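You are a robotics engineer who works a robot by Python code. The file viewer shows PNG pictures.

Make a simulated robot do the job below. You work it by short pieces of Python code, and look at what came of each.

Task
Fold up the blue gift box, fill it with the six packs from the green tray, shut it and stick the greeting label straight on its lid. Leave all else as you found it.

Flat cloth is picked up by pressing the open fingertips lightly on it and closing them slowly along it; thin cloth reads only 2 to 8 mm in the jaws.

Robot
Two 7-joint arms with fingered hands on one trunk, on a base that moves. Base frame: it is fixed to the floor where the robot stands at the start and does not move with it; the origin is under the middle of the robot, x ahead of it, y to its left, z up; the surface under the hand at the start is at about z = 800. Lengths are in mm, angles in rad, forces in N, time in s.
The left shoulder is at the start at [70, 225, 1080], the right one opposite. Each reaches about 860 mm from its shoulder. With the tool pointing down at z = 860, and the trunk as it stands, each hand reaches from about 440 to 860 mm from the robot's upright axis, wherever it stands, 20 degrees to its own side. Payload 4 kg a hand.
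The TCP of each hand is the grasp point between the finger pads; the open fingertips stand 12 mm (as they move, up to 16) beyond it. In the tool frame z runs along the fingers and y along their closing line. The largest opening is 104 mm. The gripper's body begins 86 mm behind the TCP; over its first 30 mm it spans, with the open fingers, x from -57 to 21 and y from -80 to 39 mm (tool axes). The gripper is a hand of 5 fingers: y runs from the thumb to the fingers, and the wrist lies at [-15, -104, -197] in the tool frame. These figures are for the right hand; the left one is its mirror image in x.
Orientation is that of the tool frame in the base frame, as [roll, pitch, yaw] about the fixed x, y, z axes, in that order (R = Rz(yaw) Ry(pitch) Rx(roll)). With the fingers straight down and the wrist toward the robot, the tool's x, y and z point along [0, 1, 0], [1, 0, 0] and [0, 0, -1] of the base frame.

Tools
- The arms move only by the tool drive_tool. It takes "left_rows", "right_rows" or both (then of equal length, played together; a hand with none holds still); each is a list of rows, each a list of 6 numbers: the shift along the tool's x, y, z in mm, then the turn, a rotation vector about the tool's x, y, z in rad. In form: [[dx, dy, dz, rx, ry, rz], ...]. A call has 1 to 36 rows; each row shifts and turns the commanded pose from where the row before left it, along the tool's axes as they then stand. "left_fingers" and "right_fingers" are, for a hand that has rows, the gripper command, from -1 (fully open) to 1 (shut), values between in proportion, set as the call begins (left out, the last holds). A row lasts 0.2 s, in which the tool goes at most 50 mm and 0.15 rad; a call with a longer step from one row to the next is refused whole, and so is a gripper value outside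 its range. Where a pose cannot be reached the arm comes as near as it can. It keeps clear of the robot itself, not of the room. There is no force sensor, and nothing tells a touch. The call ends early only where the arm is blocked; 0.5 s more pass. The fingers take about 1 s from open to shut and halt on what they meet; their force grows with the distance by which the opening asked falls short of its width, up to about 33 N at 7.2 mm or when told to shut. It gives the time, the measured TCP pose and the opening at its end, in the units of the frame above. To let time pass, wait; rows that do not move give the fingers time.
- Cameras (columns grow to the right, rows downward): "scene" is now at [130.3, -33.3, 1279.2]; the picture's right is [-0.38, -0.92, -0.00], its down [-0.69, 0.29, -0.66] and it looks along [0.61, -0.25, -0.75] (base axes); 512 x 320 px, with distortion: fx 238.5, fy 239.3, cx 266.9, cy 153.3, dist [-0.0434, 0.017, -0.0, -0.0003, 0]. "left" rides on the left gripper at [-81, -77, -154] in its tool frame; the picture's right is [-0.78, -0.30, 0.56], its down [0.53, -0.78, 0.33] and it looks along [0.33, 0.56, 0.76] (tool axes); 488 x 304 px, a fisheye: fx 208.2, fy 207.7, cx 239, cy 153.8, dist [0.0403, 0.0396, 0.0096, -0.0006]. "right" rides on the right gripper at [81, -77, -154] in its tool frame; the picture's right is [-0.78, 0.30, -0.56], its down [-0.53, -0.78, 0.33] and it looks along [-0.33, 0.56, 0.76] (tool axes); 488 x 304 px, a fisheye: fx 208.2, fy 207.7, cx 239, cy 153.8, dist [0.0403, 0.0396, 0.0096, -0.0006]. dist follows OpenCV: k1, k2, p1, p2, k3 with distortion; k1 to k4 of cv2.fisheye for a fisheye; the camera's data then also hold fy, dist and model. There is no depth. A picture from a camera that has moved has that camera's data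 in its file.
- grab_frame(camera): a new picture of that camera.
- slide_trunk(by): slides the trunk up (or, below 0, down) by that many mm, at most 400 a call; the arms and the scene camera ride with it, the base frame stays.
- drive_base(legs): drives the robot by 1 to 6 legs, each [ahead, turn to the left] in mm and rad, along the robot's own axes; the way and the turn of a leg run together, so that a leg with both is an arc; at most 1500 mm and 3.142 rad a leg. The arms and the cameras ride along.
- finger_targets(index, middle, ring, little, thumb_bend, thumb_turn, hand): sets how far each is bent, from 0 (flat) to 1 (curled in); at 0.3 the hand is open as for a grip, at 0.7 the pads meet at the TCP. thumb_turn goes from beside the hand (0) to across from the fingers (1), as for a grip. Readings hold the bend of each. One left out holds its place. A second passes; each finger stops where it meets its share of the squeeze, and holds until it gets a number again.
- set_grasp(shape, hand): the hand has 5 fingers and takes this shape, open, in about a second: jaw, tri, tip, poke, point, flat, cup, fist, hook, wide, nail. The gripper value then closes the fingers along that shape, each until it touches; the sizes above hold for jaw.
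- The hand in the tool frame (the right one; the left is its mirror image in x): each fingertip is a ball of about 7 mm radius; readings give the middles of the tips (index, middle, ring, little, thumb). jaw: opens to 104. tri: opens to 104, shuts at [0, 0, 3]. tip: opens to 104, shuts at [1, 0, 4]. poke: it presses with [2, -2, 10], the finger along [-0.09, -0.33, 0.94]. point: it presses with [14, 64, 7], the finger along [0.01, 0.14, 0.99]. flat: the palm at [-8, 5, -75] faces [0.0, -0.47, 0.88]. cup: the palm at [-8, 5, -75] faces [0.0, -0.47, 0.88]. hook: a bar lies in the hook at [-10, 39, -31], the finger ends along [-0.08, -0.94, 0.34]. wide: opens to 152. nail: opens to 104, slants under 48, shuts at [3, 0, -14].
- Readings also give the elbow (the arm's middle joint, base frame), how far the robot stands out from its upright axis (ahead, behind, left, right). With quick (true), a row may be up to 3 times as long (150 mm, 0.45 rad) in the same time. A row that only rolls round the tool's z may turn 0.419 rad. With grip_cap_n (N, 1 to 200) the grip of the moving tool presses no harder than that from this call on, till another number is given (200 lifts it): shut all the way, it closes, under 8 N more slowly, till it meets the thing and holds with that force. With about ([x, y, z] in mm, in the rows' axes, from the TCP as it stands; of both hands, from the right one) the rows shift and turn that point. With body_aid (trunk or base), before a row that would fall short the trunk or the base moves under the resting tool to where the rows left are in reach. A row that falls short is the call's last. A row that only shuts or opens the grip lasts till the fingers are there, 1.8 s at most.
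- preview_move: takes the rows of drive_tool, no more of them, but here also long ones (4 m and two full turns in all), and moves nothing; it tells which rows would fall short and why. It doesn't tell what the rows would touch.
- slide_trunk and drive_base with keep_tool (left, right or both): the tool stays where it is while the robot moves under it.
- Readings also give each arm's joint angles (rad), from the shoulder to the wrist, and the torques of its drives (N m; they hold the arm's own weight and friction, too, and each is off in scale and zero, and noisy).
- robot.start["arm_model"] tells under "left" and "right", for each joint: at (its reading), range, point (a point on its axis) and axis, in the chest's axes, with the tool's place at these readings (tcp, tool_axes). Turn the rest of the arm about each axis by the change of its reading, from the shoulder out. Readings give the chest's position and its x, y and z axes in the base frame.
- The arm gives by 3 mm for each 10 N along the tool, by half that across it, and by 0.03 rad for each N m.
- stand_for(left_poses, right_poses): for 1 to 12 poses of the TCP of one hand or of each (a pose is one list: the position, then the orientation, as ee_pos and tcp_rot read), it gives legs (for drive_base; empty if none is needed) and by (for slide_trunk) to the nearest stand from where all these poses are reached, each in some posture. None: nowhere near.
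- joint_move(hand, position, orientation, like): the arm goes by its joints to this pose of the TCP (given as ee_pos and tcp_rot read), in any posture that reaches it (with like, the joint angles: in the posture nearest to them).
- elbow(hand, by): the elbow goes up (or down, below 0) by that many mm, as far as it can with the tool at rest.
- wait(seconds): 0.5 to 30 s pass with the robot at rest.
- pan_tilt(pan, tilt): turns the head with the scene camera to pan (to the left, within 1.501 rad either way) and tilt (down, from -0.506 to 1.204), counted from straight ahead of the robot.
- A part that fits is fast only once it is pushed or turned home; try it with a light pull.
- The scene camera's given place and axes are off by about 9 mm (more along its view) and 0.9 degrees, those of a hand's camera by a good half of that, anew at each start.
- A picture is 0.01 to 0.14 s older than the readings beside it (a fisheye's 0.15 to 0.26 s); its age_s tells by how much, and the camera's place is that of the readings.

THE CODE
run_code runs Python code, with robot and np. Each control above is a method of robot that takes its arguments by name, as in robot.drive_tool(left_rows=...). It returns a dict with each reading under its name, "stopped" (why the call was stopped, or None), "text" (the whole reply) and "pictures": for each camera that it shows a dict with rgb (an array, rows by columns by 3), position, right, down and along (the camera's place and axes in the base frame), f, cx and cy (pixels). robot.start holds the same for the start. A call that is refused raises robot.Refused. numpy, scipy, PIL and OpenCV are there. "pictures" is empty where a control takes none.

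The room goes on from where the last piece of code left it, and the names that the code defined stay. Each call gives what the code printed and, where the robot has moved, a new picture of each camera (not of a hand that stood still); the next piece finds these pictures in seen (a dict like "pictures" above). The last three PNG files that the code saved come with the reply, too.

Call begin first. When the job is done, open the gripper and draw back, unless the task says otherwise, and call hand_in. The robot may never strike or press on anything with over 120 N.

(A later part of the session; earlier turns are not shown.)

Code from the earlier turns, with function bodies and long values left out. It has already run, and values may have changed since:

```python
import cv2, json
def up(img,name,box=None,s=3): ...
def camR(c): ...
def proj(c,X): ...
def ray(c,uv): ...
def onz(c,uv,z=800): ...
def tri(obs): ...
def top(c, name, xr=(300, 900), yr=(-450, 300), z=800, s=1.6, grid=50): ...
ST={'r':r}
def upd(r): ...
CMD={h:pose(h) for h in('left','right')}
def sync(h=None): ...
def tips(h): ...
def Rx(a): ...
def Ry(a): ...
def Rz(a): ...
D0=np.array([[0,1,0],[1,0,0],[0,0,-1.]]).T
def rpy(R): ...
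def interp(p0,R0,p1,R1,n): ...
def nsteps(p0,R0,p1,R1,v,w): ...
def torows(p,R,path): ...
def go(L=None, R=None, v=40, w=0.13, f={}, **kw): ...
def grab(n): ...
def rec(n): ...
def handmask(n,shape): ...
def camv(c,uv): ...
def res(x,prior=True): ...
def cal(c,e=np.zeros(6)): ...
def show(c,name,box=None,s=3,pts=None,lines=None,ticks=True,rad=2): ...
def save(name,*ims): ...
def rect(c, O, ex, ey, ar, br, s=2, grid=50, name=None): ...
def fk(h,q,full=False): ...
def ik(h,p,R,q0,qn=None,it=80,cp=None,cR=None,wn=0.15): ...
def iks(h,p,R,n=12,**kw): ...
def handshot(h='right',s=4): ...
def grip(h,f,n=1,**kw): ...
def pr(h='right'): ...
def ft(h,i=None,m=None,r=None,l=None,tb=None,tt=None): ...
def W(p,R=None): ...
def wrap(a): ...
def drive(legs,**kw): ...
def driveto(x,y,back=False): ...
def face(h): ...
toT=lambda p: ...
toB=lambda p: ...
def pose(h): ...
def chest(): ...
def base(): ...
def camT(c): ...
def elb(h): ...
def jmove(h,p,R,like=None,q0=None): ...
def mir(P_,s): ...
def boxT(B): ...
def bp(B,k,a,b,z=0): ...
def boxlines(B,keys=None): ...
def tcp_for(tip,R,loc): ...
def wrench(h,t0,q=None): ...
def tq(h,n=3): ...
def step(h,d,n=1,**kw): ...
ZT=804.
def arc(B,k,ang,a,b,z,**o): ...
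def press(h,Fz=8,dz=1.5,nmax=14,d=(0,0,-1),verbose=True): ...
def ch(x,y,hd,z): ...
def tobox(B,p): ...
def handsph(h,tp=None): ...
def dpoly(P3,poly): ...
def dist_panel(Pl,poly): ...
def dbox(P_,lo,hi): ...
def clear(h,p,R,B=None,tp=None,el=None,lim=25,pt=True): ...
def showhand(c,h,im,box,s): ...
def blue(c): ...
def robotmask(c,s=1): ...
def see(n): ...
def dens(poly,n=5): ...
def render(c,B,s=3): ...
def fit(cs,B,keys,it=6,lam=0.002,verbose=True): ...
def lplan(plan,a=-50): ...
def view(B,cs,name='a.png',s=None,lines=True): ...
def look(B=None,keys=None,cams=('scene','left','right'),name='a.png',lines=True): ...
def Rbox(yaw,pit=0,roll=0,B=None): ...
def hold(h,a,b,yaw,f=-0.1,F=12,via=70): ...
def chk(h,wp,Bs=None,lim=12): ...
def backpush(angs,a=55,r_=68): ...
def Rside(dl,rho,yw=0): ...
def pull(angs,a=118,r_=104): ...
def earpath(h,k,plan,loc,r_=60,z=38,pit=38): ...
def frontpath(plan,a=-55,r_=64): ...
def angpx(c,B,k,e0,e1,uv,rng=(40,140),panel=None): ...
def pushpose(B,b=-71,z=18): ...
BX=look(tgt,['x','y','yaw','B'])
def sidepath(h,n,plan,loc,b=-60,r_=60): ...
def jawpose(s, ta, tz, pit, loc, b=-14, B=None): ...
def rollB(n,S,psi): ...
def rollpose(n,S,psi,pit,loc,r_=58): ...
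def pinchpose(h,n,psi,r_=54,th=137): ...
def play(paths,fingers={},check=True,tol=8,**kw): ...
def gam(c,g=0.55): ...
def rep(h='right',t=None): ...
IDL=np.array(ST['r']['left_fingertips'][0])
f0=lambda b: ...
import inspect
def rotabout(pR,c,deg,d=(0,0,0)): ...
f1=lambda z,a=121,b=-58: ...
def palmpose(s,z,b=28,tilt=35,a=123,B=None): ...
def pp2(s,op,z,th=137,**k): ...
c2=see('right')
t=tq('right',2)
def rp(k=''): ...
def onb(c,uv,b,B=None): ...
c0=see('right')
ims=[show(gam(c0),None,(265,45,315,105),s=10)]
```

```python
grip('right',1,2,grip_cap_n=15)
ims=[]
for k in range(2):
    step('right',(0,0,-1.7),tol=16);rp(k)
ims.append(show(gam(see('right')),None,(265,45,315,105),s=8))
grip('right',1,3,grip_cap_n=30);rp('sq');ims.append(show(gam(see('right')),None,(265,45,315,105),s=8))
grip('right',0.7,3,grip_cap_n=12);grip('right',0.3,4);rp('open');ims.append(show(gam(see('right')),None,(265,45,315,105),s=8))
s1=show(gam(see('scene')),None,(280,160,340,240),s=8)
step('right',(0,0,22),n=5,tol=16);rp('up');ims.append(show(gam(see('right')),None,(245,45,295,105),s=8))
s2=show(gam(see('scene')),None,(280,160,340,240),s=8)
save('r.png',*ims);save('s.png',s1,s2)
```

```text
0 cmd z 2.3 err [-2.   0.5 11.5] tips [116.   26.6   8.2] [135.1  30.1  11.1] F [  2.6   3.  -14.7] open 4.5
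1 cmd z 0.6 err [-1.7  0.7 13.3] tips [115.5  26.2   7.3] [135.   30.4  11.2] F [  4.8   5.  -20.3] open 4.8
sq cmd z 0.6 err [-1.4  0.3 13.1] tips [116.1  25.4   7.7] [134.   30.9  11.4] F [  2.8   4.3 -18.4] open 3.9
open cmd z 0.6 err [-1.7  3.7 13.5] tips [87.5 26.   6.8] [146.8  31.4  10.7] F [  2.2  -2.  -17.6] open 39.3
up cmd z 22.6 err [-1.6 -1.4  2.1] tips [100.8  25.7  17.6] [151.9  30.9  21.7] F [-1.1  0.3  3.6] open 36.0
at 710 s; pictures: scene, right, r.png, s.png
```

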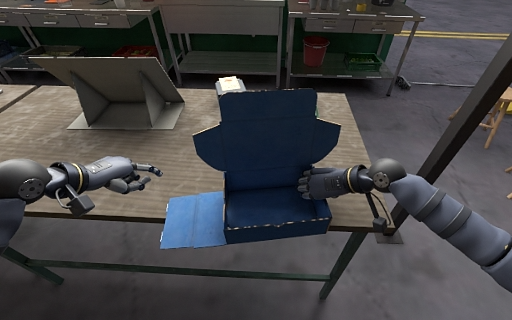

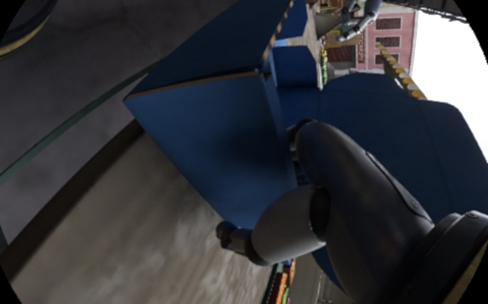

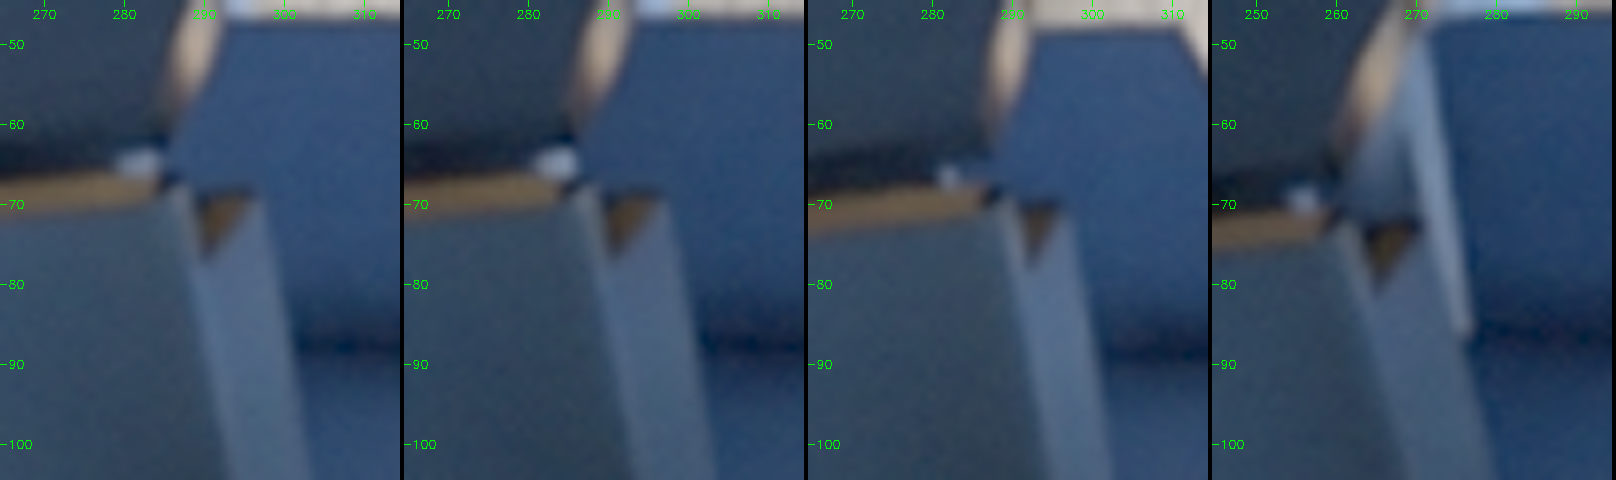

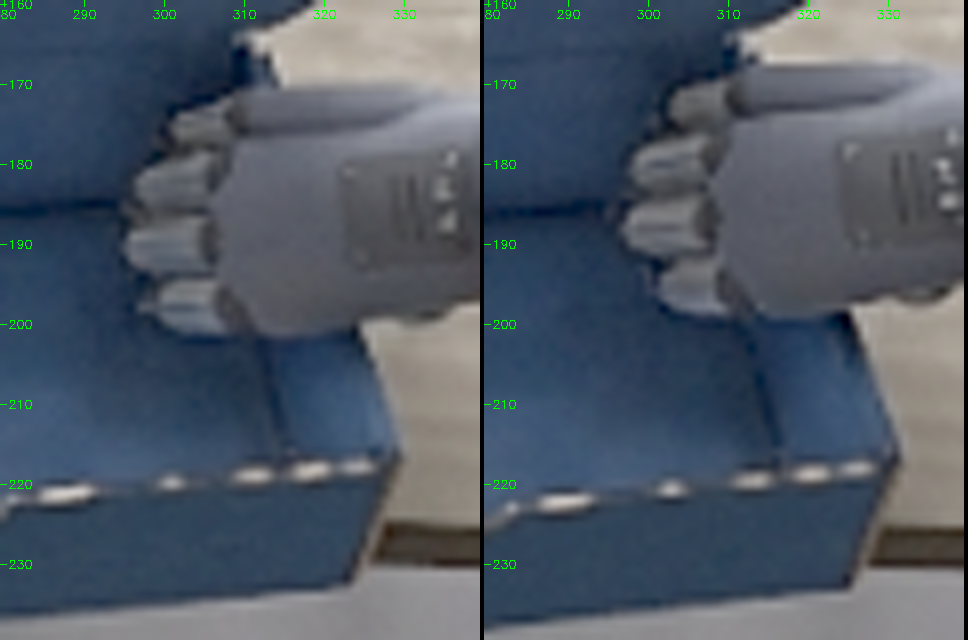

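```python
grip('right',0,3)
go(R=[(CMD['right'][0]+[-10,0,100],None)],v=20);sync('right')
B=look(BX,['x','y','yaw','B']);BX.update(B)
show(gam(ST['cs'][0]),'s.png',(210,140,350,250),s=8)
```

```text
right at [  84.69 -316.17  927.4 ] err [-1.06 -3.64  0.8 ] rot err 0.004 open 51.1
fit {'x': 45.8, 'y': -197.1, 'yaw': 278.7, 'B': 85.5} sens [10.6 10.3 26.1 13.8]
at 713 s; pictures: scene, right, a.png, s.png
```

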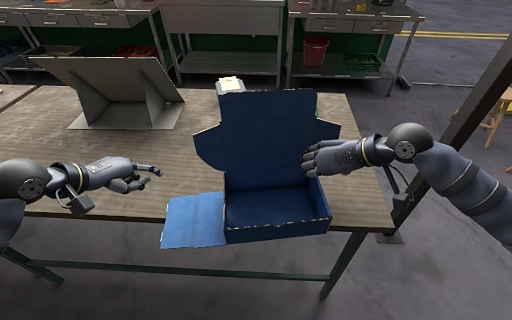

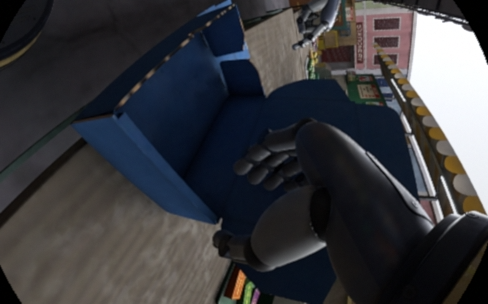

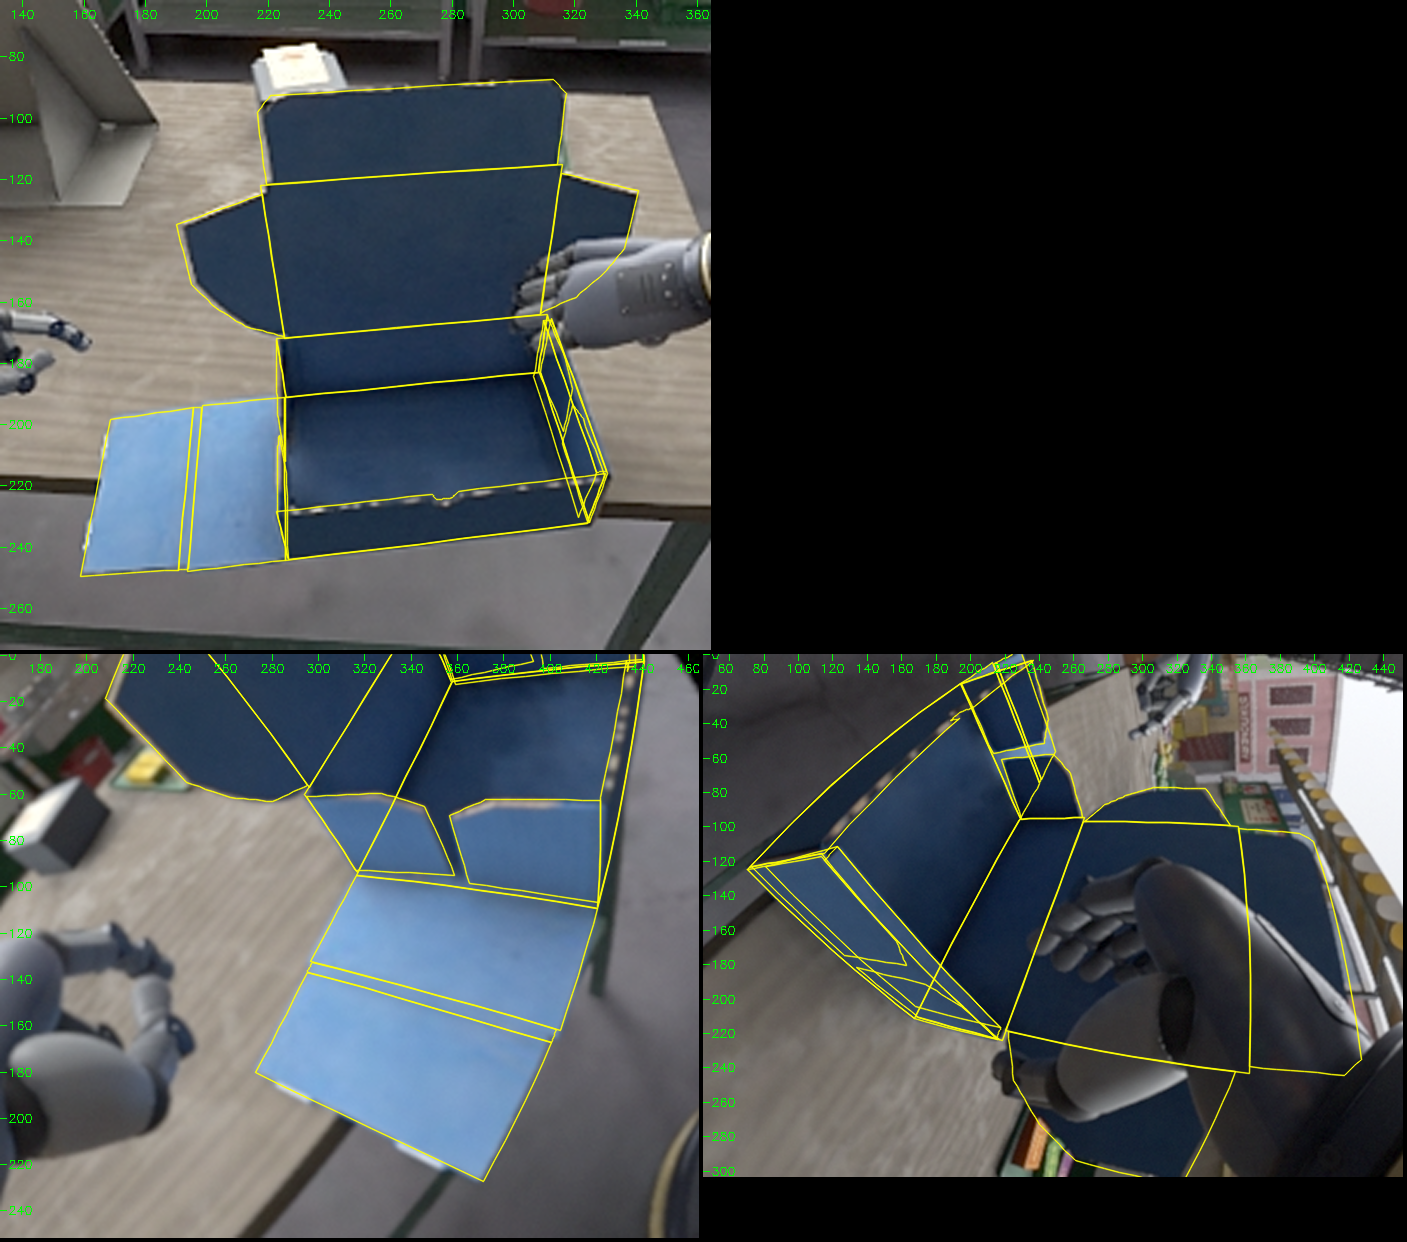

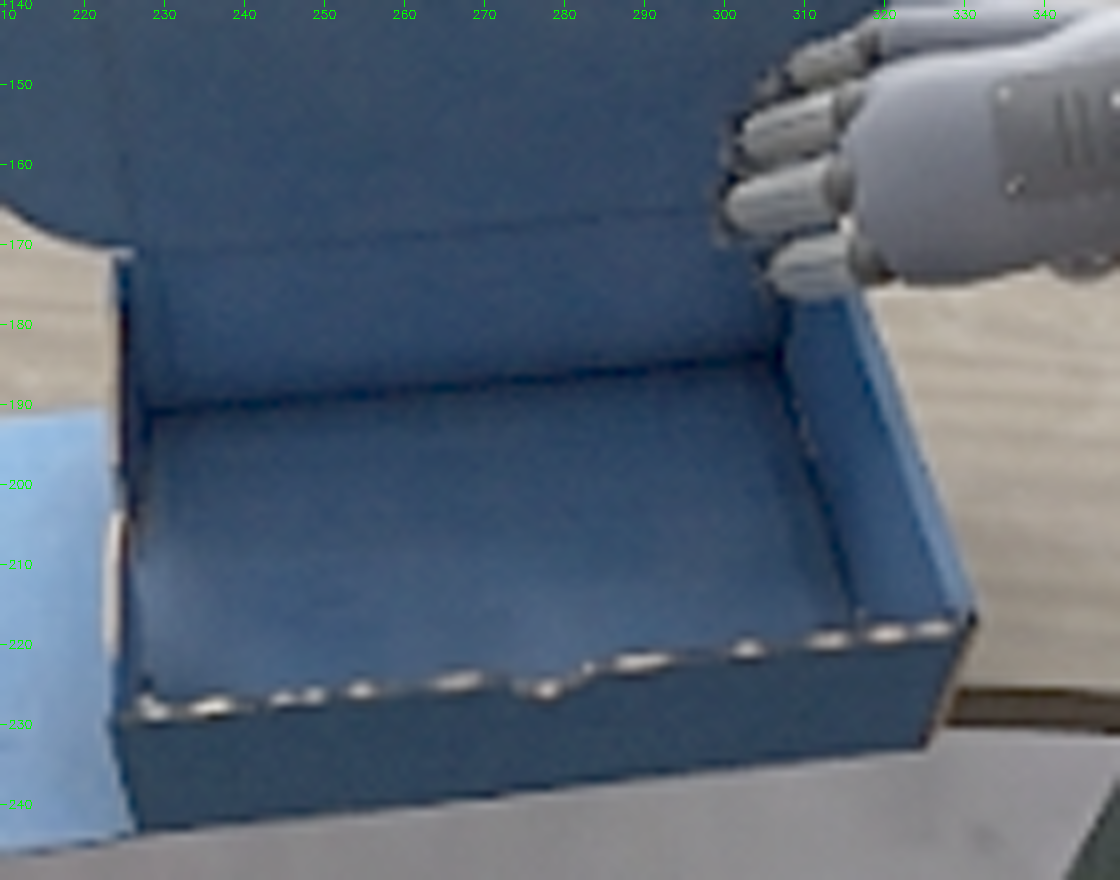

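```python
BX.update({'F':88.5})
R=Rbox(90);wp=[(bp(BX,'base',80,-5,135),Rz(BX['yaw']-270)@Ry(-12)@Rz(90)@D0),(bp(BX,'base',45,-10,120),R)]
chk('right',wp);go(R=wp,f={'right':-0.1},v=30)
hold('right',45,-10,90,f=-0.1,F=13,via=60)
plan=[(-14,20,76),(0,20,76),(20,22,74),(40,26,68),(60,30,58),(70,34,52),(82,40,46),(94,45,42)]
wp,Bs=sidepath('left','m',plan,IDL,b=-52)
R0=wp[0][1];pre=[(wp[0][0]+[-70,10,110],Rbox(-25,50)),(wp[0][0]+[-65,0,0],R0)]
print(CMD['left'][0],[w[0] for w in pre+wp]);chk('left',pre+wp,[BX]*2+Bs)
```

```text
0 [ 1.01  0.66 -0.92  1.76  1.52 -1.32 -0.89] 0 []
1 [ 1.07  0.53 -1.01  1.6   1.61 -1.4  -0.81] 0 []
right at [  43.89 -240.95  923.  ] err [ 1.17  2.14 -1.  ] rot err 0.004 open 56.7
   clear right ['table-mid -0', 'base-mid -3']
right at [  44.17 -242.86  870.4 ] err [ 1.45  0.24 -1.6 ] rot err 0.005 open 56.7
right at [  44.58 -241.16  822.2 ] err [1.86 1.94 1.2 ] rot err 0.004 open 56.7
right pressed 7 [  42.72 -243.09  808.  ] [  44.19 -239.6   814.4 ] F [ -0.9    3.2  -16.56] tips z [808.97 810.76 814.97 826.98 810.78]
[ 18.48 129.76 912.89] [array([-115.43,    2.54,  828.24]), array([-110.43,   -7.46,  718.24]), array([-45.43,  -7.46, 718.24]), array([-46.07,  -3.3 , 732.46]), array([-47.53,  -2.59, 754.15]), array([-51.13,  -7.14, 776.09]), array([-56.76, -15.9 , 797.14]), array([-58.53, -20.46, 806.94]), array([-57.82, -26.49, 816.35]), array([-55.26, -34.49, 822.05])]
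0 [-0.82  0.46 -0.1   2.24  0.67  0.18 -0.43] 0 []
1 [-0.46  0.34 -0.41  1.39  0.36  1.15 -0.18] 0 []
2 [-0.3   0.32 -0.42  1.31  0.38  1.07 -0.16] 0 []
3 [-0.33  0.34 -0.4   1.39  0.4   1.03 -0.17] 0 ['Sm-idx -1', 'Rm-idx 1', 'Im-idx 6']
4 [-0.38  0.4  -0.39  1.53  0.42  0.92 -0.18] 0 ['Sm-idx 1', 'Rm-idx 4', 'Im-idx 8']
5 [-0.44  0.49 -0.37  1.72  0.47  0.72 -0.19] 0 ['Sm-idx 1', 'Rm-idx 5', 'Im-idx 9']
6 [-0.52  0.55 -0.3   1.95  0.54  0.39 -0.22] 0 ['Sm-idx 1', 'Rm-idx 7', 'Im-idx 10']
7 [-0.53  0.61 -0.27  2.06  0.58  0.2  -0.21] 0 ['Sm-idx 1', 'Rm-idx 8', 'Im-idx 12']
8 [-0.48  0.73 -0.27  2.13  0.63  0.04 -0.16] 0 ['Fem-idx 11', 'Sm-idx 0', 'Rm-idx 9']
9 [-0.39  0.82 -0.32  2.16  0.67 -0.06 -0.12] 0 ['Fem-idx -2', 'Sm-idx 0', 'Rm-idx 11']
at 724 s; pictures: scene, right
```

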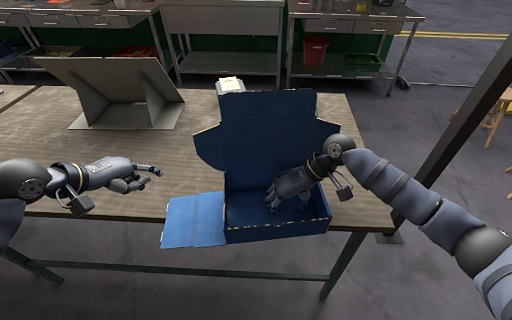

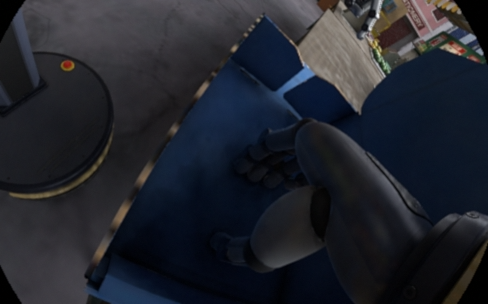

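```python
pre=[(np.array([-100,70,880.]),Rbox(-30,32)),(wp[0][0]+[-82,10,105],Rbox(-25,52)),(wp[0][0]+[-72,0,-3],R0),(wp[0][0]+[0,0,-3],R0)]
ok=go(L=pre[:3],v=35)
look(BX,None,cams=('scene','left'))
```

```text
left at [-117.95   -6.36  709.9 ] err [-0.51  1.1  -5.34] rot err 0.004 open 96.0
at 727 s; pictures: scene, right, left, a.png
```

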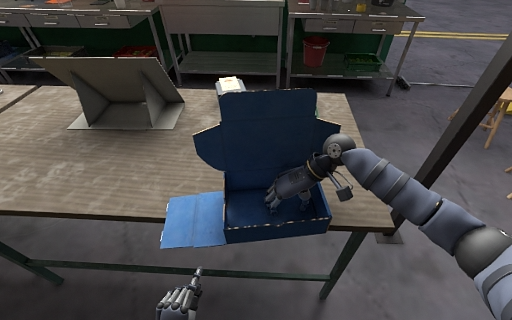

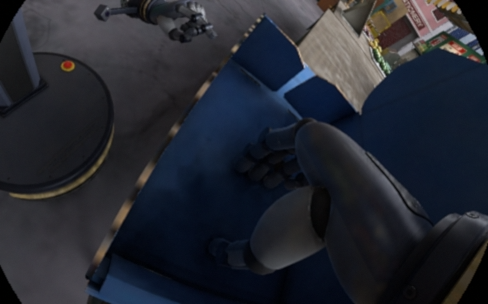

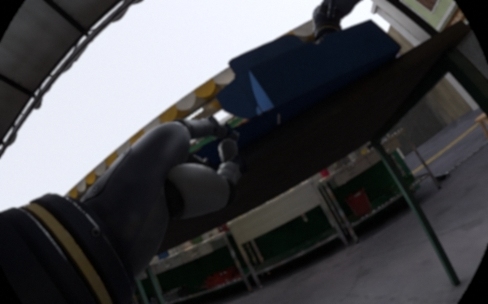

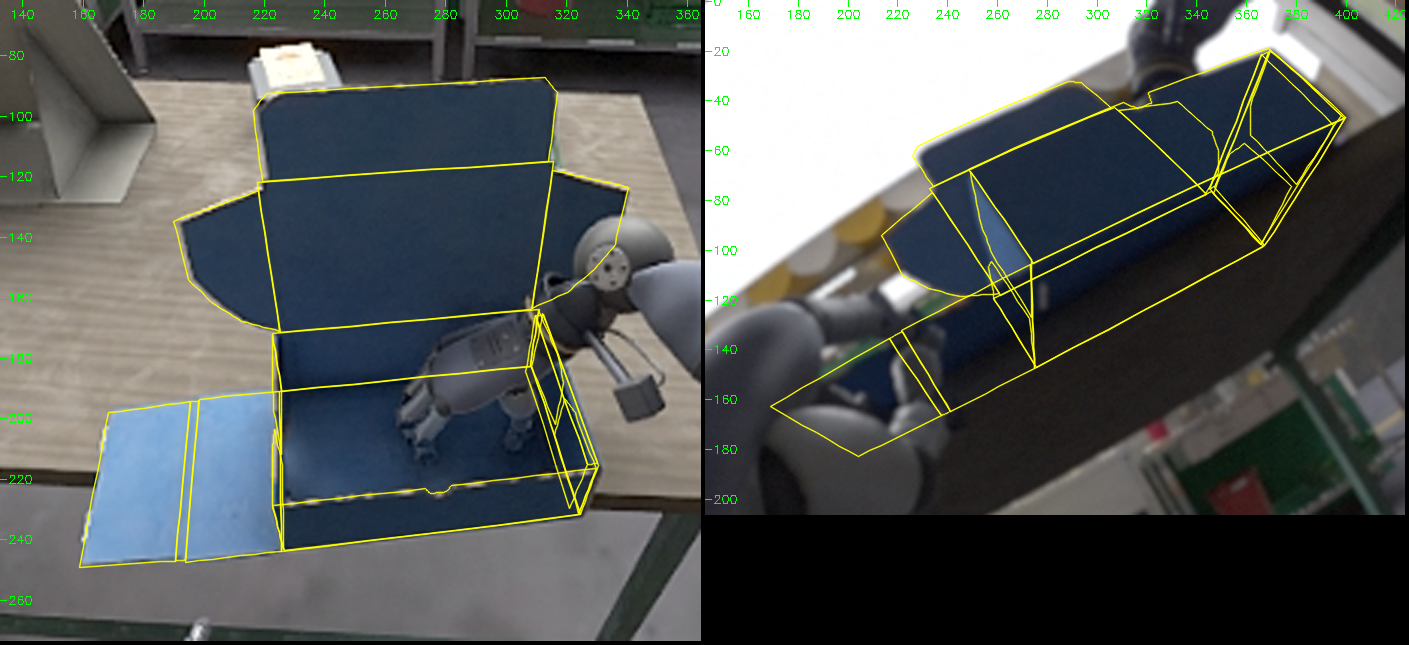

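```python
rep('right',ST['t0right'])
ok=go(L=[pre[3]]+wp[1:5],v=15,w=0.08)
rep('right',ST['t0right']);BX['Sm']=60
B=look(BX,['x','y','yaw','Sm'])
```

```text
right cmd [  42.72 -243.09  808.  ] err [1.19 3.4  5.7 ] open 61.2 [array([  5.6, -14.1,   5.8]), array([5.2, 3.2, 5.3]), array([82.8, -8.6,  6.7])] [ -1.13   2.5  -15.53]
left at [-57.81 -13.51 794.9 ] err [-1.05  2.39 -2.24] rot err 0.007 open 0.0
right cmd [  42.72 -243.09  808.  ] err [1.15 4.86 7.  ] open 56.4 [array([  4.2, -13.9,   6.9]), array([4.6, 2.9, 6.7]), array([76. , -8.3,  8. ])] [ -1.41   0.22 -14.27]
fit {'x': 50.3, 'y': -200.7, 'yaw': 278.6, 'Sm': 56.6} sens [11.1  6.5 23.3  8.9]
at 731 s; pictures: scene, right, left, a.png
```

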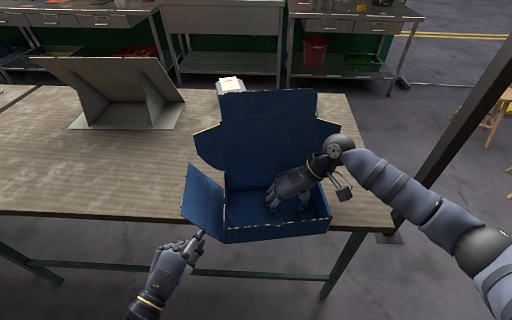

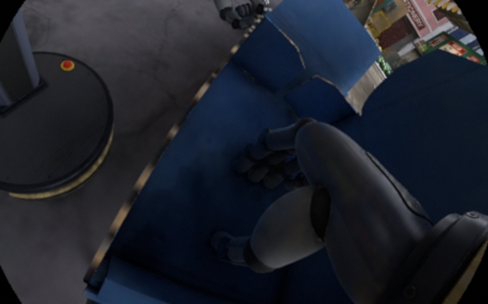

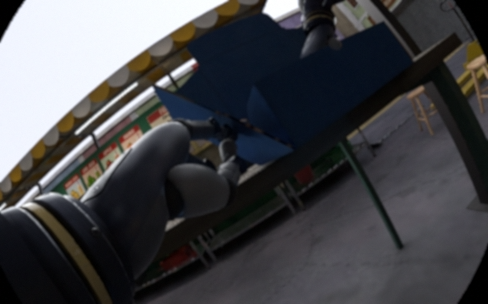

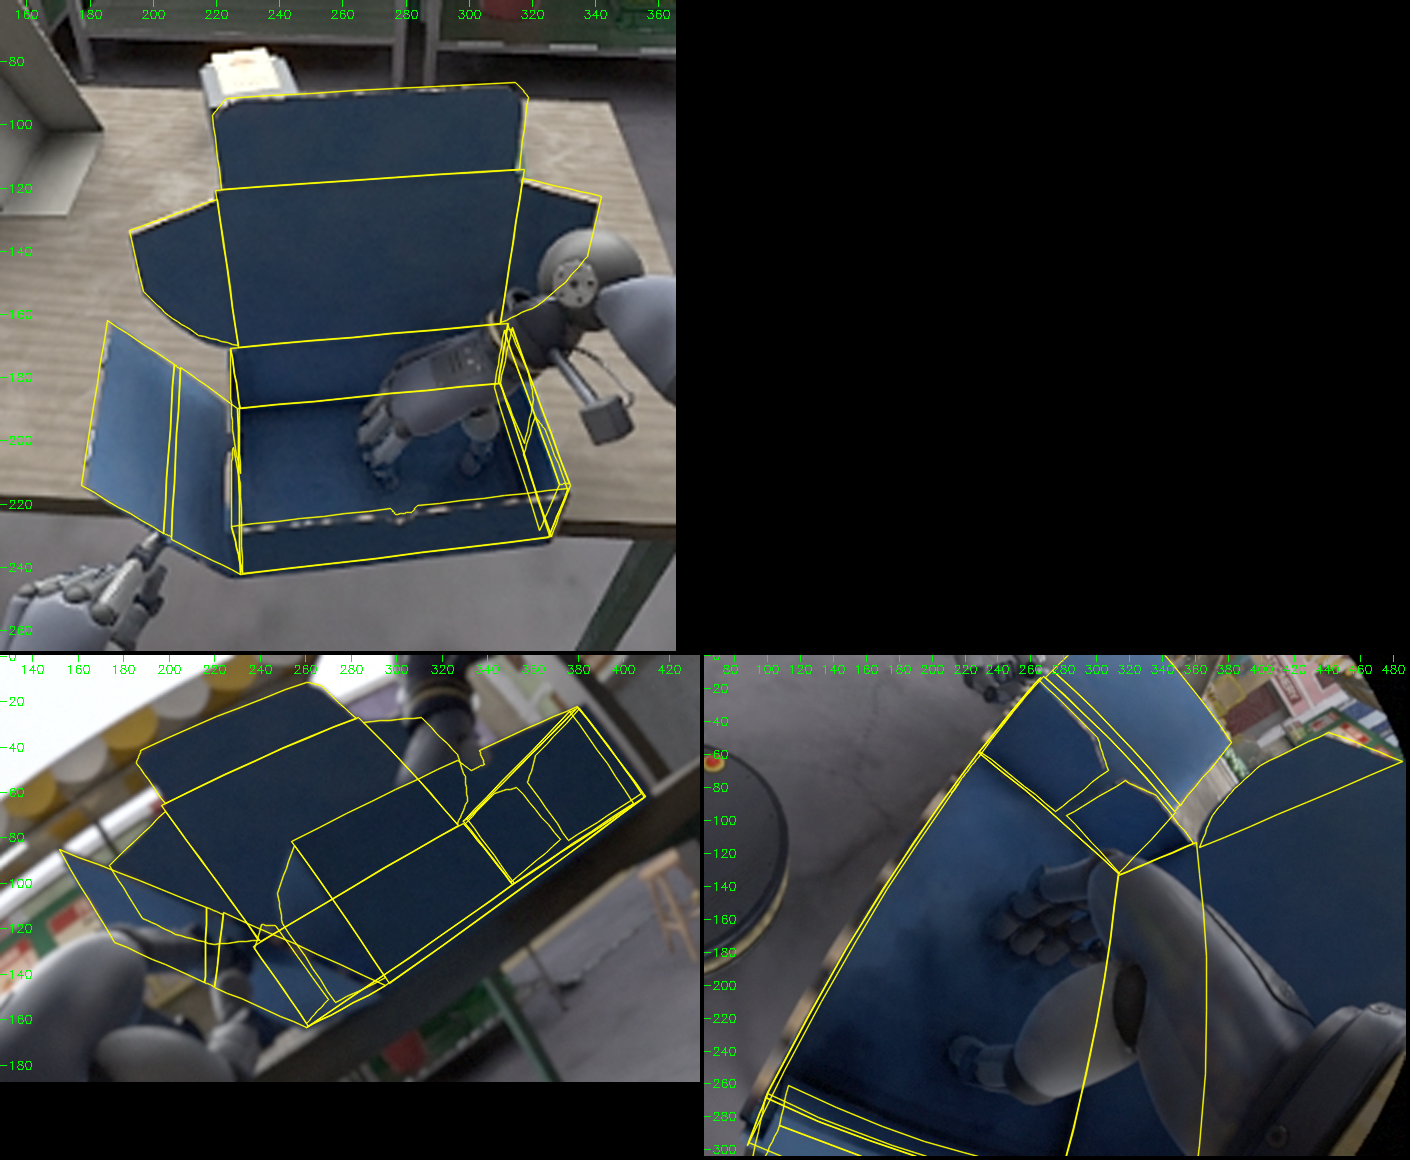

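```python
BX.update({'x':47.5,'y':-198.5,'yaw':278.6})
wp,Bs=sidepath('left','m',plan,IDL,b=-52)
ok=go(L=wp[5:],v=12,w=0.08)
rep('right',ST['t0right']);BX['Sm']=90
B=look(BX,['x','y','yaw','Sm'])
```

```text
left at [-54.47 -33.74 822.4 ] err [-1.2   1.97  0.35] rot err 0.007 open 96.1
right cmd [  42.72 -243.09  808.  ] err [1.24 4.57 6.2 ] open 58.3 [array([  4.1, -15.4,   5.7]), array([5.3, 1.2, 6.2]), array([76.1, -9.2,  7.2])] [ -1.43   2.31 -15.41]
fit {'x': 52.4, 'y': -202.7, 'yaw': 278.7, 'Sm': 90.1} sens [12.6  5.4 20.9  4.8]
at 732 s; pictures: scene, left, a.png
```

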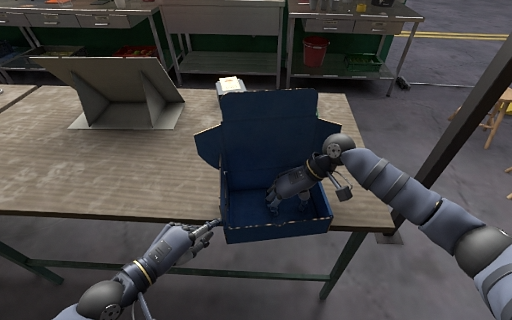

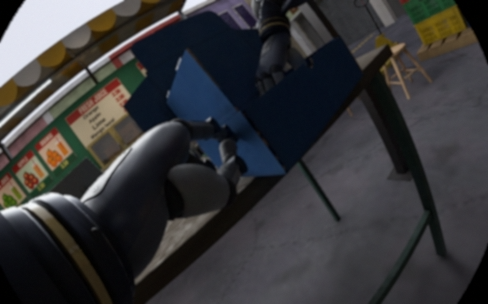

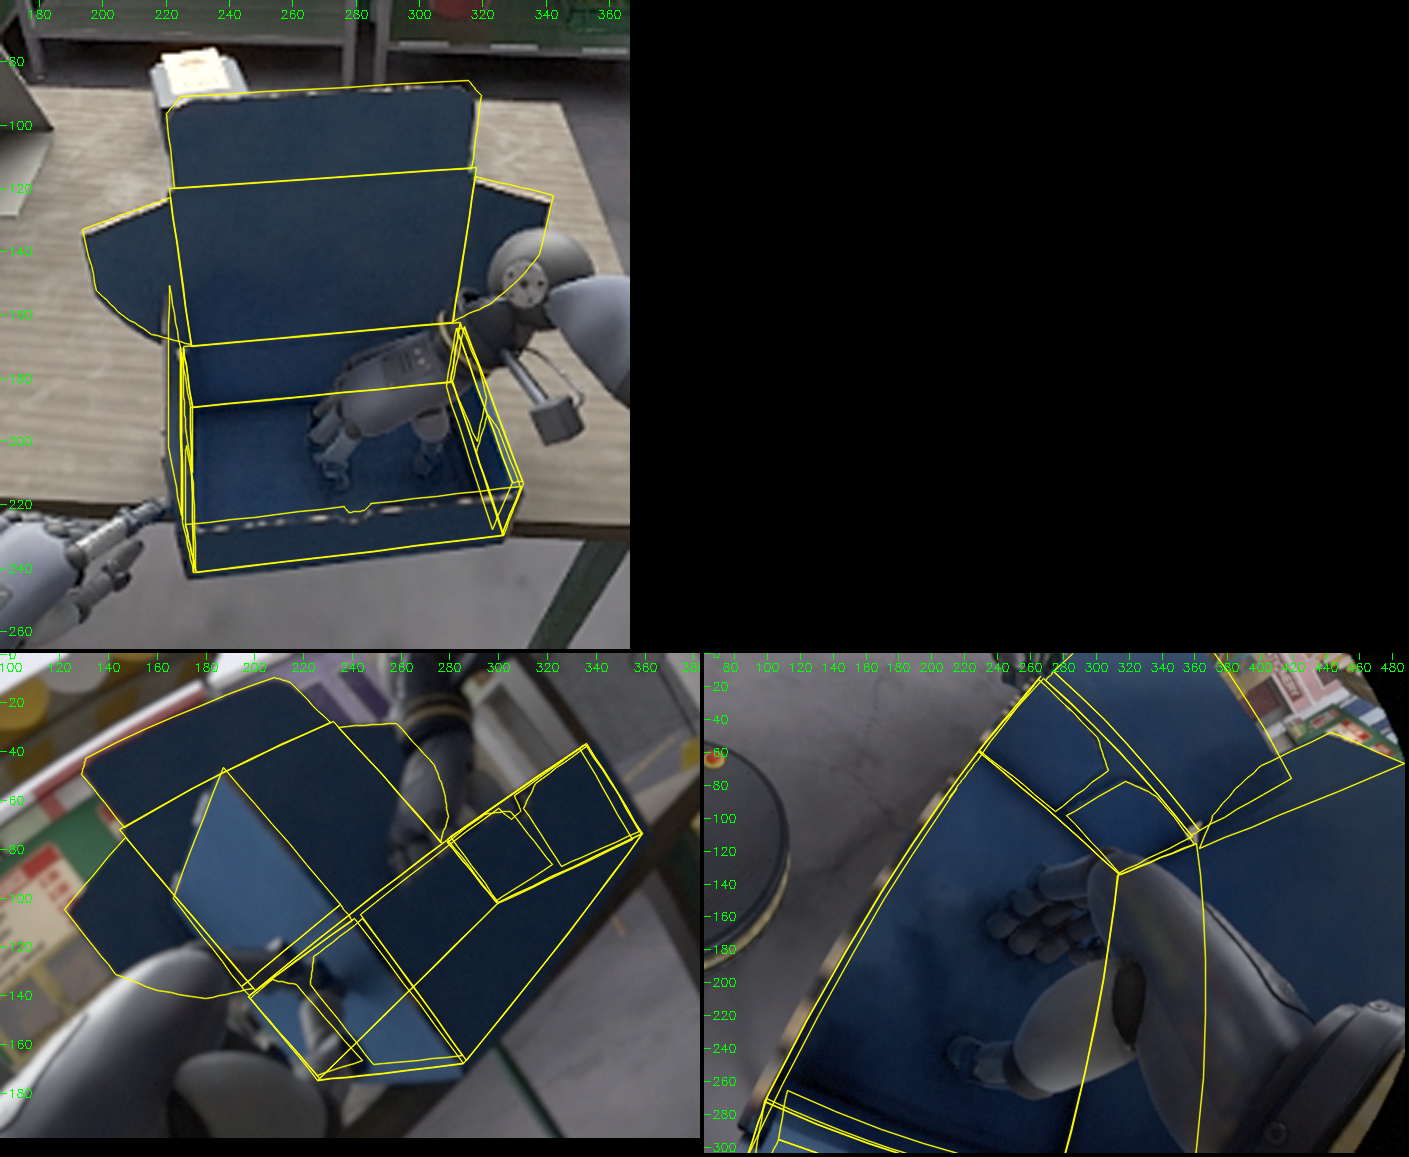

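```python
p,R=CMD['left']
go(L=[(p+[-8,50,15],R),(p+[-10,110,70],Rbox(-65,45))],v=22)
upd(robot.set_grasp(shape='jaw',hand='left'));grip('left',-0.1,5);sync('left');pr('left')
locL=np.array(ST['r']['left_fingertips'][1])
BX['Sm']=60
B=look(BX,['x','y','yaw','Sm'],cams=('scene','right'));BX.update(B)
rplan=[(48,0,48),(59,0,48),(75,0,42),(90,0,35),(91,22,28),(91,45,20),(91,68,10),(91,90,3)]
wp=[rollpose('m',S,psi,pit,locL) for S,psi,pit in rplan];Bs=[rollB('m',max(S,BX['Sm']),psi) for S,psi,pit in rplan]
print(CMD['left'][0],[w[0] for w in wp]);chk('left',wp,Bs)
```

```text
left at [-62.94  73.58 891.  ] err [ 0.34 -0.71 -1.05] rot err 0.004 open 0.0
jaw 57.0 [0.48, 0.48, 0.48, 0.48, 0.48, 1.0] [[-6.3, 34.7, 3.6], [11.1, 36.4, 4.1], [26.8, 35.9, 0.2], [43.1, 37.6, -11.7], [0.0, -36.1, 2.8]]
fit {'x': 51.2, 'y': -202.1, 'yaw': 279.2, 'Sm': 53.1} sens [12.6  4.5 24.   6.2]
[-62.81  73.51 891.  ] [array([ -4.  ,  50.51, 880.01]), array([ -0.63,  29.74, 897.97]), array([  4.71,  -3.25, 919.2 ]), array([ 10.23, -37.36, 930.48]), array([ 14.17, -61.63, 933.64]), array([ 17.57, -82.66, 928.21]), array([ 20.17, -98.69, 916.38]), array([  21.57, -107.34,  898.72])]
0 [ 0.56  1.13 -0.96  1.48 -0.29  1.12  1.22] 0 ['Im-mid 4']
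1 [ 0.59  1.13 -0.96  1.56 -0.3   1.06  1.27] 0 ['Im-mid -5']
2 [ 0.71  1.14 -1.02  1.69 -0.44  0.9   1.46] 0 ['Im-mid -3']
3 [ 0.87  1.11 -1.13  1.78 -0.65  0.79  1.71] 0 ['Im-mid -0']
4 [ 1.03  1.06 -1.25  1.83 -0.86  0.74  1.96] 0 ['Im-mid -0']
5 [ 1.19  0.99 -1.39  1.85 -1.07  0.73  2.22] 0 ['Im-mid -0']
6 [ 1.34  0.88 -1.53  1.85 -1.28  0.77  2.47] 0 ['Im-mid -0']
7 [ 1.4   0.8  -1.61  1.82 -1.39  0.81  2.61] 0 ['Sm-thumb 5', 'Rm-thumb 5', 'Im-mid -0']
at 738 s; pictures: scene, left, a.png
```

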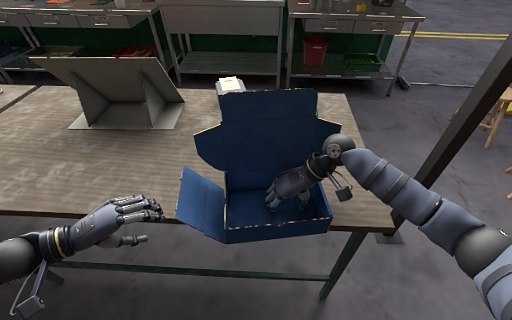

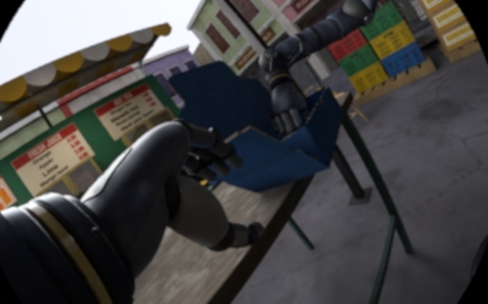

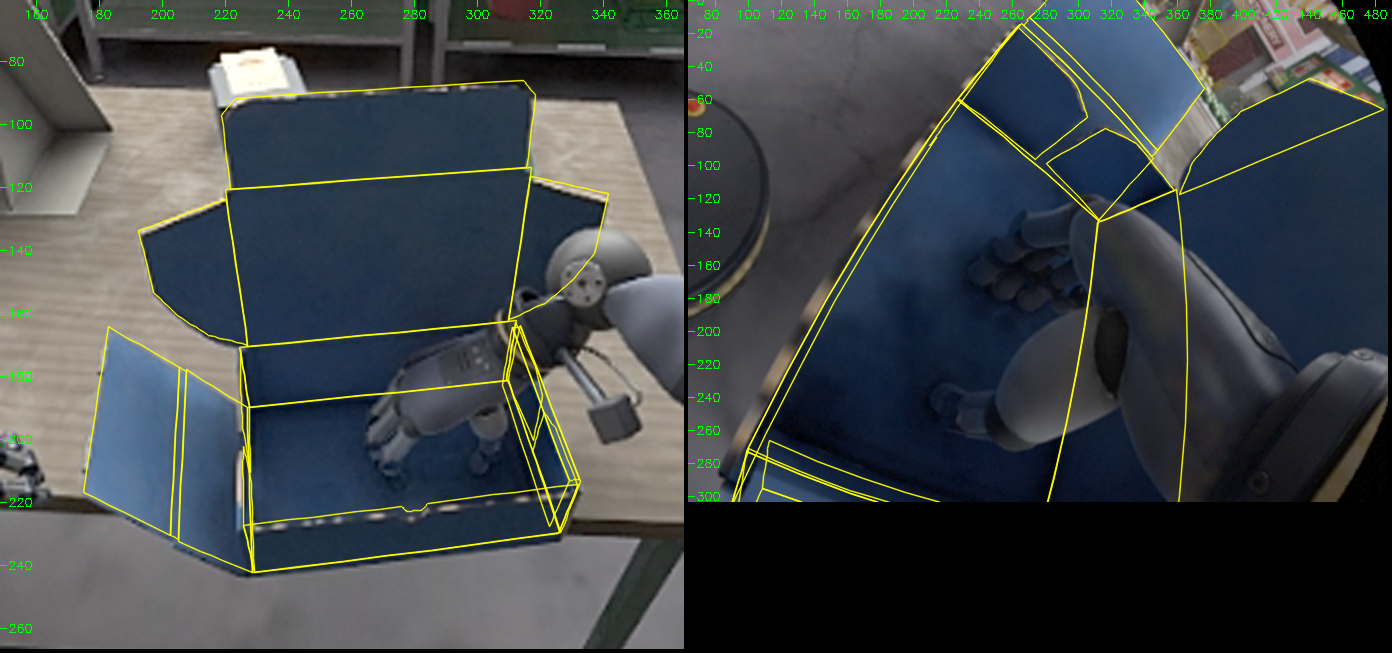

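```python
B=fit(ST['cs'],BX,['x','y','yaw','Sm','B']);BX.update(B)
print([j['range'] for j in robot.start['arm_model']['left']['joints']] if 'joints' in robot.start['arm_model']['left'] else robot.start['arm_model']['left'])
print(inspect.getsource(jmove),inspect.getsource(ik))
print(ST['r']['left_joint angles'])
wp=[rollpose('m',S,psi,pit,locL) for S,psi,pit in rplan]+[palmpose(-1,30)]
q=np.array([0.5,0.9,-0.5,1.5,1.8,-0.9,-0.8])
for p,R in [(np.array([-40,230,980.]),Rbox(-90,40))]+wp:
    q,e,el,m=ik('left',p,R,q,qn=q,it=60);print(q,round(e),el,m)
```

```text
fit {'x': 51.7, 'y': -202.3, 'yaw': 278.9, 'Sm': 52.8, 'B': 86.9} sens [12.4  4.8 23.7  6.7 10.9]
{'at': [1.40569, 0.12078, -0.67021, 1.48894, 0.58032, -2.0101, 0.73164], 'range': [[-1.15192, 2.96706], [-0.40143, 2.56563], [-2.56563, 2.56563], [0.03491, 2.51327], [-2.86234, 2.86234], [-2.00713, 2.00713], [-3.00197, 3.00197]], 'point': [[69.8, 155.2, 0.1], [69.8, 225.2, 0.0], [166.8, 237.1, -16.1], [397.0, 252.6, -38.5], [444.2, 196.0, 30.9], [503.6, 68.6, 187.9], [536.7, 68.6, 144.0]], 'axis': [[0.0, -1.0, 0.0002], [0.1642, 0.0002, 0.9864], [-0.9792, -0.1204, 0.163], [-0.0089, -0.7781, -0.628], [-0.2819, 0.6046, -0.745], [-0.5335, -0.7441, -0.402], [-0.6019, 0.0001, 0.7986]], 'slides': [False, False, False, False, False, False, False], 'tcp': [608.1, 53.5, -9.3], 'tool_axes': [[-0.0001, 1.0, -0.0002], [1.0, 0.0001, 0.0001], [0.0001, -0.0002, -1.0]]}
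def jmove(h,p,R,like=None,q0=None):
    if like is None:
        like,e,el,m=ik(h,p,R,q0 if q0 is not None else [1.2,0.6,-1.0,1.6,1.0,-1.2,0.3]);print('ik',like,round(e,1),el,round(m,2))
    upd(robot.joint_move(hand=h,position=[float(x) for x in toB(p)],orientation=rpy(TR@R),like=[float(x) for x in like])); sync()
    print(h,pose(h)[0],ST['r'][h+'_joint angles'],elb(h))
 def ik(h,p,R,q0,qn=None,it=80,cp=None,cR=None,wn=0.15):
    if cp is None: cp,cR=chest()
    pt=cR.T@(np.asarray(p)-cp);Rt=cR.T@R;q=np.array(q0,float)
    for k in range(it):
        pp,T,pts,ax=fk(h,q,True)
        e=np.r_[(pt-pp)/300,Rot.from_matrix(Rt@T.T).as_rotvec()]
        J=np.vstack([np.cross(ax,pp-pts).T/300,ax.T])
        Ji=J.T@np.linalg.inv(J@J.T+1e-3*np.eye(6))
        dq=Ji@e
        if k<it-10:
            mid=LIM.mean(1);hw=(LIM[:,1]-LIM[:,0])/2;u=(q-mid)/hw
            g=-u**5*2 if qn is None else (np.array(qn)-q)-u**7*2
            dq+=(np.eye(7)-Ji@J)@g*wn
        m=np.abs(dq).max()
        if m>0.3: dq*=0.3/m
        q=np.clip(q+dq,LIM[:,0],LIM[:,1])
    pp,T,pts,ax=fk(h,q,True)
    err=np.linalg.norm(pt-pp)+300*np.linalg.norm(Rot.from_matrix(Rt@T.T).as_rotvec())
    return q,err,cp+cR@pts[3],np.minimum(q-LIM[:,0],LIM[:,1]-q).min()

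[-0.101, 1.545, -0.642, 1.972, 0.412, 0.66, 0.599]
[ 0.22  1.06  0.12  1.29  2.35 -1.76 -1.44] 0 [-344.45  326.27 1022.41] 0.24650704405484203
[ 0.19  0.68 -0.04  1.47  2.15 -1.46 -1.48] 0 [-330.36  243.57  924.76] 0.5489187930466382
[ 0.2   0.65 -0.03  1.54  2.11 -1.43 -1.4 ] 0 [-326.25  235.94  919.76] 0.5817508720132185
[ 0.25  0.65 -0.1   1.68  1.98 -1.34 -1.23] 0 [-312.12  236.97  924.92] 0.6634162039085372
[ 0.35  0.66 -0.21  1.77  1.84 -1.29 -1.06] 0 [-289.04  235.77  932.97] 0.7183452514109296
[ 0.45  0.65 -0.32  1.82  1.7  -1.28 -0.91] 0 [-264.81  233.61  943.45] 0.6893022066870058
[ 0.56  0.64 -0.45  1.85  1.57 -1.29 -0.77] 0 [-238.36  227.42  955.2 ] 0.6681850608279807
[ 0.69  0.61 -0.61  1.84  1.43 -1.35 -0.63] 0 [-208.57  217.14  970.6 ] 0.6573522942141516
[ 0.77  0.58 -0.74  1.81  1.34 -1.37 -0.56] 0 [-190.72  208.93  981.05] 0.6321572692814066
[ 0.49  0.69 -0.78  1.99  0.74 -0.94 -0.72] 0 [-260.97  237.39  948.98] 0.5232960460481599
at 738 s; pictures: none, as the robot has not moved
```

```python
BX.update({'x':47.5,'y':-199,'yaw':278.8,'B':85.8,'Sm':53})
w1=[(np.array([-50,130,920.]),Rbox(-40,30)),(np.array([10,150,915.]),Rbox(-30,0))]
go(L=w1,v=35);print(ST['r']['left_joint angles'],elb('left'))
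go(L=[(np.array([10,130,915.]),Rbox(-90,10))],v=35);print(ST['r']['left_joint angles'],elb('left'))
go(L=[(np.array([-10,95,890.]),Rbox(-90,45))],v=35);print(ST['r']['left_joint angles'],elb('left'))
```

```text
left at [  9.74 151.33 916.5 ] err [-0.26  1.33  1.5 ] rot err 0.007 open 57.5
[-0.571, 2.393, -0.134, 2.066, 2.58, 0.072, -0.487] [-250.45  263.9  1363.4 ]
left at [  9.76 129.01 915.4 ] err [-0.24 -0.99  0.4 ] rot err 0.010 open 57.5
[-1.121, 1.953, 0.709, 1.621, 2.679, -0.93, -1.62] [-267.06  339.19 1220.2 ]
NOT MOVED: ['left hand would fall short: row 2, 3, 4, 5 (row 2: joint 1, 5 at its end (1 is at the shoulder); short by 9.0 mm and 0.122 rad; another posture of the arm reaches the last pose; with body_aid the robot looks for a place from which the rows are in reach)']
left at [  9.76 129.01 915.4 ] err [19.76 34.01 25.4 ] rot err 0.604 open 57.5
[-1.121, 1.953, 0.709, 1.621, 2.679, -0.93, -1.62] [-267.06  339.19 1220.2 ]
at 743 s; pictures: scene, left
```

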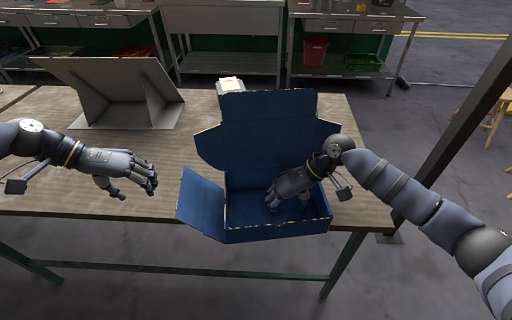

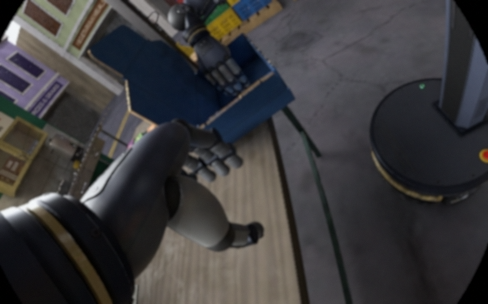

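```python
upd(robot.elbow(hand='left',by=-250));print(ST['r']['left_joint angles'],elb('left'),pose('left')[0]-CMD['left'][0],chest()[0]);rep('right',ST['t0right'])
go(L=[(np.array([-10,95,890.]),Rbox(-90,45))],v=35);print(ST['r']['left_joint angles'],elb('left'))
look(BX,None)
```

```text
[-1.143, 1.939, 0.742, 1.621, 2.656, -0.939, -1.604] [-270.35  337.32 1215.7 ] [0.26 0.74 0.2 ] [-465.98 -190.85 1174.6 ]
right cmd [  42.72 -243.09  808.  ] err [0.95 4.48 6.  ] open 56.5 [array([  3.7, -15.7,   5.6]), array([2.5, 1.5, 4.8]), array([ 74. , -10. ,   6.7])] [ -0.92   1.32 -14.85]
NOT MOVED: ['left hand would fall short: row 2, 3, 4, 5 (row 2: joint 1, 5 at its end (1 is at the shoulder); short by 9.0 mm and 0.122 rad; another posture of the arm reaches the last pose; with body_aid the robot looks for a place from which the rows are in reach)']
left at [ 10.26 130.74 915.2 ] err [20.26 35.74 25.2 ] rot err 0.604 open 57.5
[-1.143, 1.939, 0.742, 1.621, 2.656, -0.939, -1.604] [-270.35  337.32 1215.7 ]
at 744 s; pictures: scene, a.png
```

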